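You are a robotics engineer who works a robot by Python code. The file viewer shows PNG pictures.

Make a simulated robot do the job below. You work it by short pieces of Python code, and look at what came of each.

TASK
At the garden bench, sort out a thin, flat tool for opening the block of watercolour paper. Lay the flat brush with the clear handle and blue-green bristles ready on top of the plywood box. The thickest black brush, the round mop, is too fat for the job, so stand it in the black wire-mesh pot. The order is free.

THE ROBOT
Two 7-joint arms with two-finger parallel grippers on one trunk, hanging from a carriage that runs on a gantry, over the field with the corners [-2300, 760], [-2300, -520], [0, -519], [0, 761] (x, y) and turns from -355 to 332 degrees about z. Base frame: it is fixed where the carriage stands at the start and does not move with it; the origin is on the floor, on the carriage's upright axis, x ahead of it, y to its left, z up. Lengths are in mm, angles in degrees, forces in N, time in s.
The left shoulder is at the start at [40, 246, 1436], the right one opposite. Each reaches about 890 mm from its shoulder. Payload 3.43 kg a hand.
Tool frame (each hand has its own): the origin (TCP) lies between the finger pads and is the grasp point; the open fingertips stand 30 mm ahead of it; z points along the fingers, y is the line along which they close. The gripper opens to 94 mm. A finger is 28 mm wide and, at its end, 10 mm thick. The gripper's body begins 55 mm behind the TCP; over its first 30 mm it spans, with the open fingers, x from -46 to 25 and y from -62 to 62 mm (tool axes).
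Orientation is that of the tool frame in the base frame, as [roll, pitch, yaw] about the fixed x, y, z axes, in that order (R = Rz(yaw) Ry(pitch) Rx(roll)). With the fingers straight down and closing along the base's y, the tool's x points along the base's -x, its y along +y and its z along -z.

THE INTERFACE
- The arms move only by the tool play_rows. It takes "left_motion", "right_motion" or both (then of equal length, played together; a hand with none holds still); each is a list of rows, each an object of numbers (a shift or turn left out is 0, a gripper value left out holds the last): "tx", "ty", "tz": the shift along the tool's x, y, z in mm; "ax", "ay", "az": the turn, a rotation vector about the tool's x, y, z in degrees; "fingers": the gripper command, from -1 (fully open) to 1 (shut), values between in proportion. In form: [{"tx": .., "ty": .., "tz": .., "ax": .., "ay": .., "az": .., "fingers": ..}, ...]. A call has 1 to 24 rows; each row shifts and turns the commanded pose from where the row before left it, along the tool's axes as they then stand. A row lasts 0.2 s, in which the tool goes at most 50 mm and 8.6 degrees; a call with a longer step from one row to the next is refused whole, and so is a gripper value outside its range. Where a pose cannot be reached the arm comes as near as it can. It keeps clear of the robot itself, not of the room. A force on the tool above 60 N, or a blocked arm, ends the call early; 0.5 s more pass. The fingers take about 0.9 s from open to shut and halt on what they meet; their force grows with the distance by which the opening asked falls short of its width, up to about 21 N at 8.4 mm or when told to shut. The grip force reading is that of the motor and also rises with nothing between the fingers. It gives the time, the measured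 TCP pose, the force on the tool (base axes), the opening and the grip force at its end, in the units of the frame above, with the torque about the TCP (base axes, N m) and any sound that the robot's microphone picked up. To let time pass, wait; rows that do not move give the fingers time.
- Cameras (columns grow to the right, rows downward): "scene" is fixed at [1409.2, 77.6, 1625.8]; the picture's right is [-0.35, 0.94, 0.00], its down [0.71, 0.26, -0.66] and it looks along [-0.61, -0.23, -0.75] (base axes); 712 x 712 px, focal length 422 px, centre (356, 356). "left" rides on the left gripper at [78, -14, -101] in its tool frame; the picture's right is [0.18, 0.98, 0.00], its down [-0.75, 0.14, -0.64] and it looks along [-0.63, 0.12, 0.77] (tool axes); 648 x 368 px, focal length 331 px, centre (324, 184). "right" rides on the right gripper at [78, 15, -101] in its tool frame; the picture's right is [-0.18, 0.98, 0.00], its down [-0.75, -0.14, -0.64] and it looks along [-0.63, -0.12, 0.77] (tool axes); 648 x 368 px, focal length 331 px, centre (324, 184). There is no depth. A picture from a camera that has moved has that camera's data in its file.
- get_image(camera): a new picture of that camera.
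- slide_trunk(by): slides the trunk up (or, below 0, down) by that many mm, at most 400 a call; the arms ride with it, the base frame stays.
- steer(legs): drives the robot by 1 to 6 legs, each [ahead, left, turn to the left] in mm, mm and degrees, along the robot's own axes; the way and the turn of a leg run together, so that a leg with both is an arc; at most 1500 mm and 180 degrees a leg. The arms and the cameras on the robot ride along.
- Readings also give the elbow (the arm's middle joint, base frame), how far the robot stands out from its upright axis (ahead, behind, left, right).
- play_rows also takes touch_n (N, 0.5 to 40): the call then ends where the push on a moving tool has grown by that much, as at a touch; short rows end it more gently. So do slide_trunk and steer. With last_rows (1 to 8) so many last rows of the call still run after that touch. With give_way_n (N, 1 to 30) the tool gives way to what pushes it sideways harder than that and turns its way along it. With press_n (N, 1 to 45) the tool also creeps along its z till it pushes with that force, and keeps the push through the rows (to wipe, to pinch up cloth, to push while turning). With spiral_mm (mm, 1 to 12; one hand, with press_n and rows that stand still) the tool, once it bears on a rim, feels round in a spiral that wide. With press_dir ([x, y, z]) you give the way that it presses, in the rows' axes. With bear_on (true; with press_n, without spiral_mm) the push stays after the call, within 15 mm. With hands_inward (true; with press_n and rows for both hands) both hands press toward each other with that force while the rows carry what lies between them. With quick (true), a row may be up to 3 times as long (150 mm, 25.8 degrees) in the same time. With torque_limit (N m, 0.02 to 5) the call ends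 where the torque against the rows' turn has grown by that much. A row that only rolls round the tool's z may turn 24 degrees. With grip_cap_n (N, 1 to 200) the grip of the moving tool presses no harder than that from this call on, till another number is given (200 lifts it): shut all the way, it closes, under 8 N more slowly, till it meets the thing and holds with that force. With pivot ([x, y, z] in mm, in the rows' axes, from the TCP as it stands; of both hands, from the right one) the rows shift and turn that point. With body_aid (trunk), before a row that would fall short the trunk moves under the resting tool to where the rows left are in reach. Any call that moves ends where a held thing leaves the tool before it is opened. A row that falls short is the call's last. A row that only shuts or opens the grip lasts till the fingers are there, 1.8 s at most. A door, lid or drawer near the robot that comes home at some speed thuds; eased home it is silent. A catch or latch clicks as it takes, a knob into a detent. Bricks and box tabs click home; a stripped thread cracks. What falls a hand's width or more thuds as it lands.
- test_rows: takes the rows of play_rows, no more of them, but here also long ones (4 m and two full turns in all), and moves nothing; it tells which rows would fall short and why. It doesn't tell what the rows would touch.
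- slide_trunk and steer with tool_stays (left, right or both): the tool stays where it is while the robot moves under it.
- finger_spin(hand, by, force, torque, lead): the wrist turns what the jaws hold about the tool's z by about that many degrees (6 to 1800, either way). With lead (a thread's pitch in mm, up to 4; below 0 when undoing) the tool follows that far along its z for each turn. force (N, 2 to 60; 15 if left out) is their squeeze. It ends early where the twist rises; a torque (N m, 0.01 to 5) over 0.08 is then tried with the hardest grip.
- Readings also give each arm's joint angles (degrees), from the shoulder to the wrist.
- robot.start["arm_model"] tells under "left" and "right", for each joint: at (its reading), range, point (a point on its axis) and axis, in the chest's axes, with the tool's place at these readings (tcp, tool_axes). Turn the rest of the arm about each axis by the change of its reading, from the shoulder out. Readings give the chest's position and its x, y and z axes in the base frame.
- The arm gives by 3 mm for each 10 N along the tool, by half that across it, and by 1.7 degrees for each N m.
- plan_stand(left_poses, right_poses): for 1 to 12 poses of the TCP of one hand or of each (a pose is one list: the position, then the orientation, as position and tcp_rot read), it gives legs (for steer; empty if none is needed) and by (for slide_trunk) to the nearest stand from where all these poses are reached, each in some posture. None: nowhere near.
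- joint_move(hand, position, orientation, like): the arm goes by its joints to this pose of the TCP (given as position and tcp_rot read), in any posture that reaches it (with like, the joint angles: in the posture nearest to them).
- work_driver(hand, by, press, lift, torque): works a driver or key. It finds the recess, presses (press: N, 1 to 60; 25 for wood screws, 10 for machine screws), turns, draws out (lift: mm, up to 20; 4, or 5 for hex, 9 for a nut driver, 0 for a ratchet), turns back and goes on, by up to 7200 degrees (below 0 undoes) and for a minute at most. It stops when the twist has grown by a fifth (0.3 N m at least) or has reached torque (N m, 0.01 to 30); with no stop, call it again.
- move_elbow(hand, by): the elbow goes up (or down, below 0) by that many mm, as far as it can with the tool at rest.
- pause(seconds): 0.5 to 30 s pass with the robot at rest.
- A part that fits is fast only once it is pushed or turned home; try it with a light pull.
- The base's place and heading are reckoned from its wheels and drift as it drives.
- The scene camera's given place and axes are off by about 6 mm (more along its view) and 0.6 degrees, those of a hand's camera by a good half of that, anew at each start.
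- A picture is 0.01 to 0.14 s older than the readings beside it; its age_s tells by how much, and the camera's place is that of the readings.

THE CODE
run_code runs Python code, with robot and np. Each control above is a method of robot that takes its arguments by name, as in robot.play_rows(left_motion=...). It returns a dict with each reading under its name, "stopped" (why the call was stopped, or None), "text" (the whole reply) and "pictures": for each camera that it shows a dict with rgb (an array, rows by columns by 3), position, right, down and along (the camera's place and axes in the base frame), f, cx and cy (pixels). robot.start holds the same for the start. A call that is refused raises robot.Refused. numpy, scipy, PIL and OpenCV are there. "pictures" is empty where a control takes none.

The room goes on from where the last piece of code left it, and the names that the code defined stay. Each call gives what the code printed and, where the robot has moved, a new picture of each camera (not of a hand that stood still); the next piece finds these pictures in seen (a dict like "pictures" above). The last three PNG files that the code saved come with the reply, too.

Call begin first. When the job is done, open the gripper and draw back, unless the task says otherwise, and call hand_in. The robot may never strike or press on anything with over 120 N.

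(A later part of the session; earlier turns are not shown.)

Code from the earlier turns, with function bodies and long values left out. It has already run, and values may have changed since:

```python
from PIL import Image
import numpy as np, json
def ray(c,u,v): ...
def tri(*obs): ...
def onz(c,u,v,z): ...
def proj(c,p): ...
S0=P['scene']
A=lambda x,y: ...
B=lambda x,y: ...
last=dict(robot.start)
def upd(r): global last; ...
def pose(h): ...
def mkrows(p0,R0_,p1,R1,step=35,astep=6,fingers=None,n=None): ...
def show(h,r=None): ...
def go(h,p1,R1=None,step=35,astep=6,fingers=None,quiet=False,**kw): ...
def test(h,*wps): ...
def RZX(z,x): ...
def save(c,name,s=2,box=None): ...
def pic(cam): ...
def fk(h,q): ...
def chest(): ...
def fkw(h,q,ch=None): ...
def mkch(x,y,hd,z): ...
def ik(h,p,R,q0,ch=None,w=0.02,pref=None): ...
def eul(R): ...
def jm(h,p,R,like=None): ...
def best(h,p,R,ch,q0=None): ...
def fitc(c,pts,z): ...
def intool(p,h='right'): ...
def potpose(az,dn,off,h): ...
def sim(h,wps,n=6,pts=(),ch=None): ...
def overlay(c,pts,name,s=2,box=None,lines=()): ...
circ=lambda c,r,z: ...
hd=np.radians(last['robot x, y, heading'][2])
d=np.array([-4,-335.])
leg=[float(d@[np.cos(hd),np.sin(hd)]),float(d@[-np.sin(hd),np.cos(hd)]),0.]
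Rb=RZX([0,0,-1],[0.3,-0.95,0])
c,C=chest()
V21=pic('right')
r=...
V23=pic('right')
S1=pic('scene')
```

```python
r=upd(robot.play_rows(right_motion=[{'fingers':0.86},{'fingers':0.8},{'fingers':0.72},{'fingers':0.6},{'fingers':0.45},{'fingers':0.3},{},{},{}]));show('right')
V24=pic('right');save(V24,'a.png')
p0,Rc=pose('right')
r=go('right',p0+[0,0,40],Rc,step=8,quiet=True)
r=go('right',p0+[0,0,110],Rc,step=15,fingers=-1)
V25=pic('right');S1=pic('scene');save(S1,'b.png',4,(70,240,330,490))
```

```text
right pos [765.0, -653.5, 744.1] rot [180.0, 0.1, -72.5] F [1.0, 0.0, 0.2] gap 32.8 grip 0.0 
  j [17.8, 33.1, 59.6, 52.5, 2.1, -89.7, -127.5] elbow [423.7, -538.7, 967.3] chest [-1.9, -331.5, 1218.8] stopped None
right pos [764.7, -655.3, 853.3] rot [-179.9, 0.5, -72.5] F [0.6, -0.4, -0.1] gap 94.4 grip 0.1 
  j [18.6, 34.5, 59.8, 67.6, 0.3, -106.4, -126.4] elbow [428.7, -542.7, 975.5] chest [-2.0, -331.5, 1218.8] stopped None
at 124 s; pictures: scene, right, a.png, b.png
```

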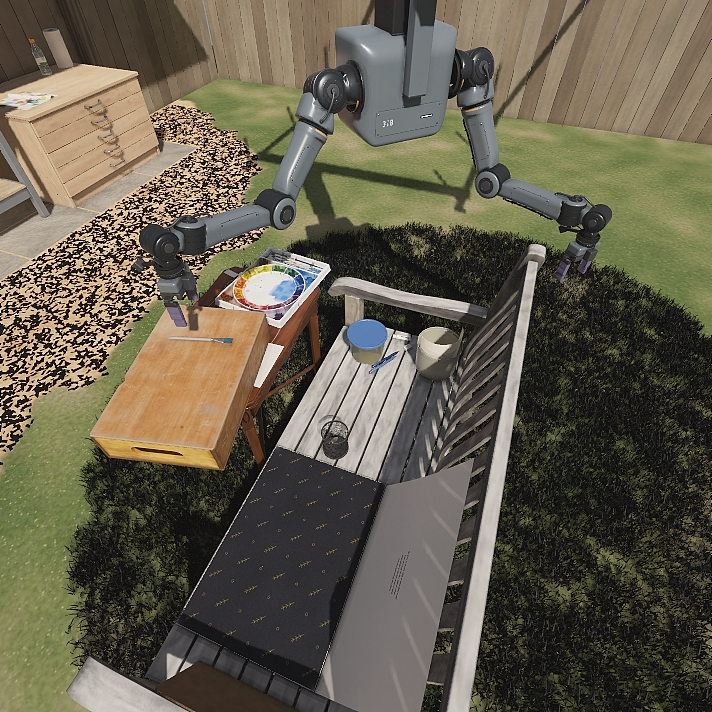

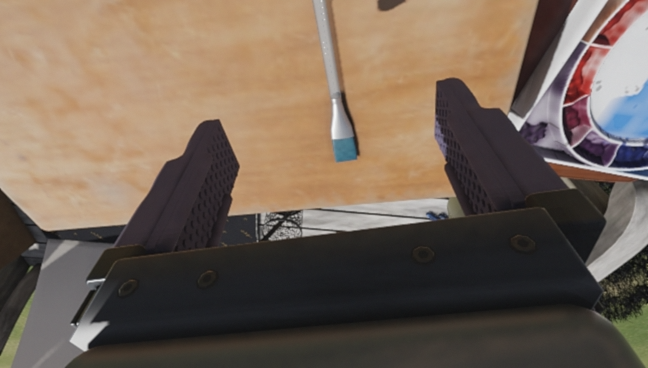

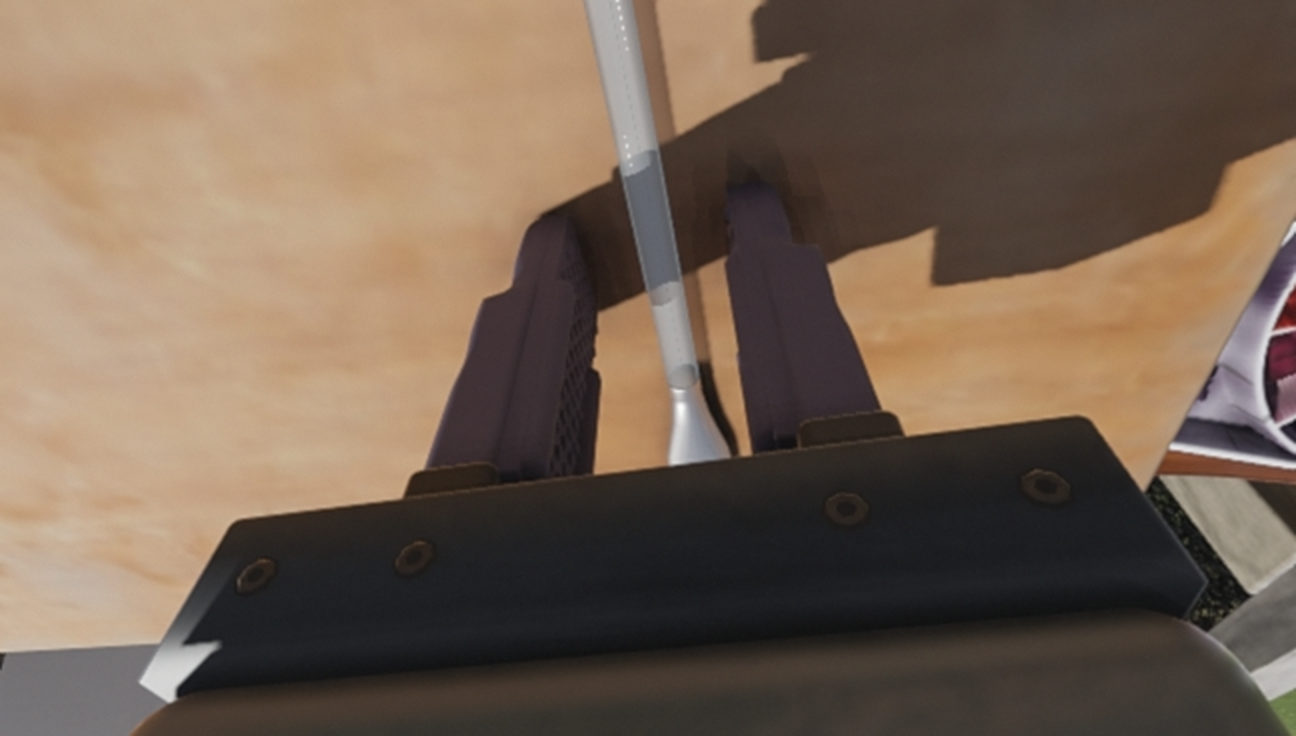

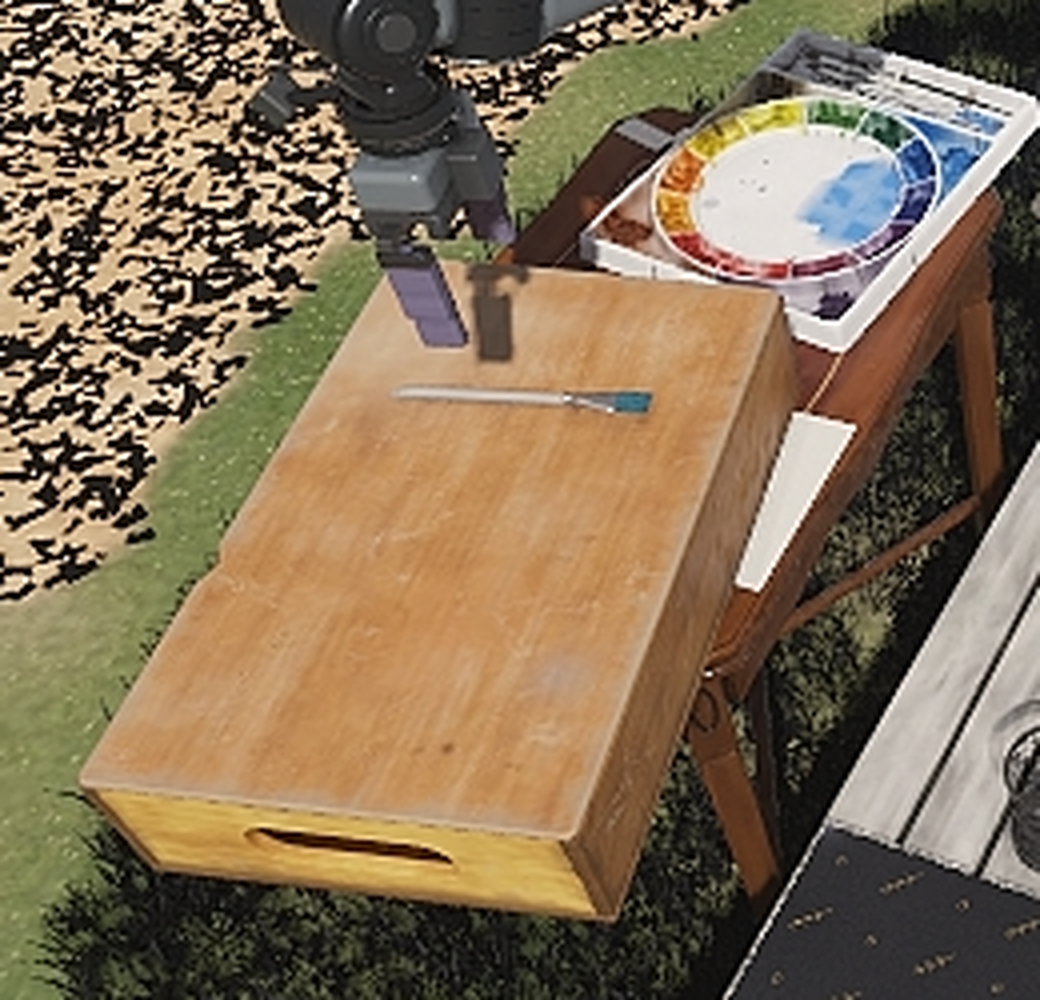

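```python
r=upd(robot.slide_trunk(by=200));show('right')
r=go('right',[730,-520,1000],Rb,step=20)
r=upd(robot.pause(seconds=3))
V26=pic('right');S1=pic('scene');save(V26,'a.png')
box=(70,230,520,520)
a=Image.fromarray(S0['rgb']).crop(box).resize((1125,725),Image.LANCZOS);b=Image.fromarray(S1['rgb']).crop(box).resize((1125,725),Image.LANCZOS)
w=Image.new('RGB',(1125,1450));w.paste(a,(0,0));w.paste(b,(0,725));w.save('b.png')
```

```text
right pos [765.8, -655.4, 1053.6] rot [-179.9, 0.5, -72.5] F [0.1, -0.7, 0.2] gap 94.4 grip 0.1 
  j [18.5, 34.5, 59.4, 67.7, 1.8, -106.6, -127.5] elbow [429.5, -545.5, 1172.2] chest [-3.5, -330.5, 1417.5] stopped None
right pos [727.0, -520.1, 999.7] rot [-179.8, -0.3, -72.9] F [0.4, -0.7, 0.3] gap 94.4 grip 0.0 
  j [15.0, 19.8, 48.1, 81.2, 4.8, -105.6, -115.8] elbow [372.6, -489.5, 1122.1] chest [-3.5, -330.5, 1417.6] stopped None
at 132 s; pictures: scene, right, left, a.png, b.png
```

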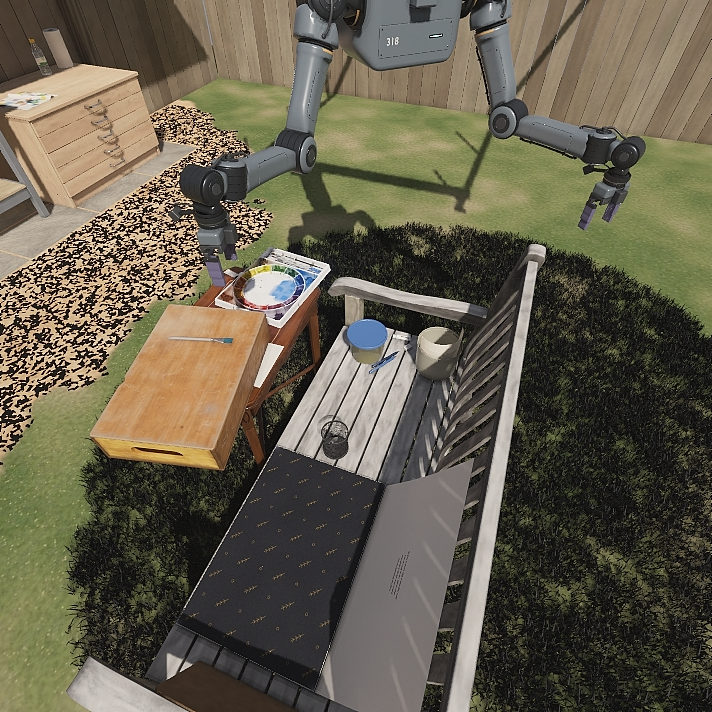

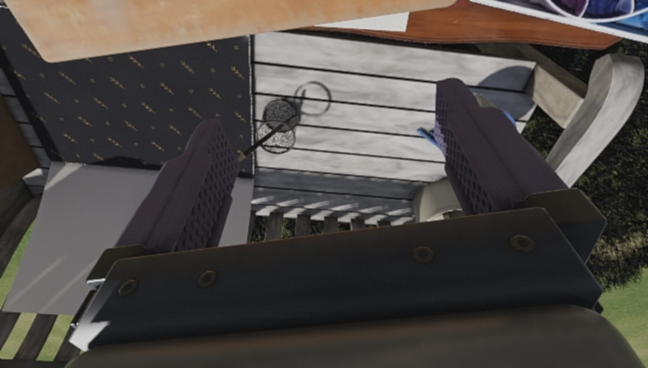

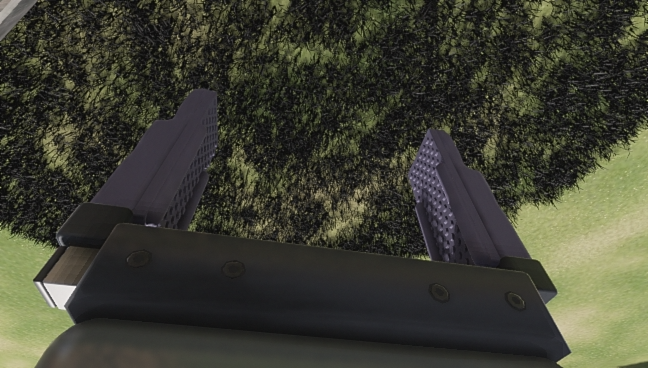

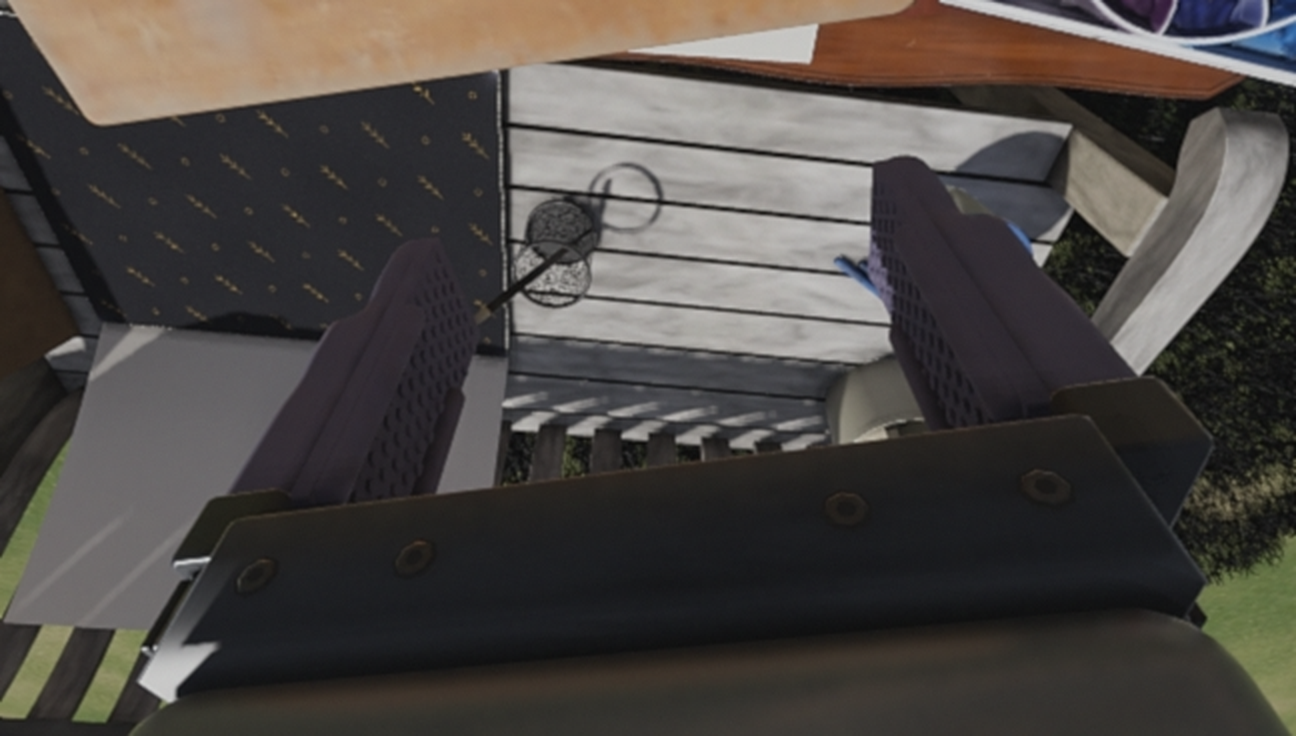

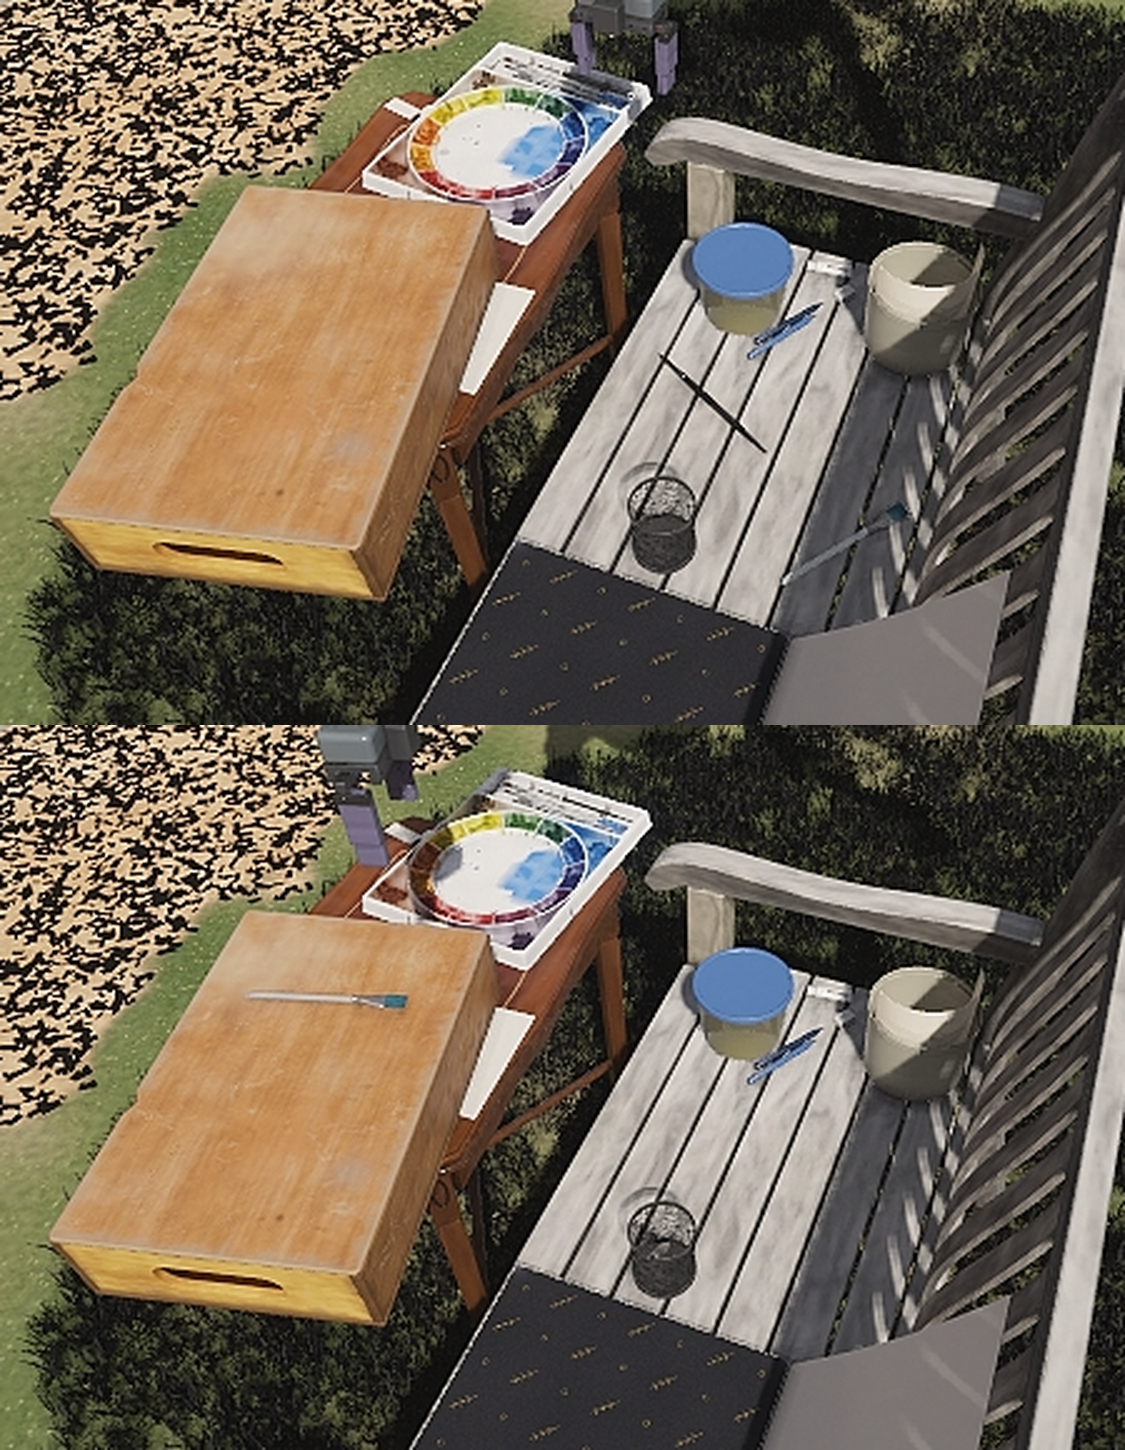

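Request:
hand_in()

```text
Handed in.
```

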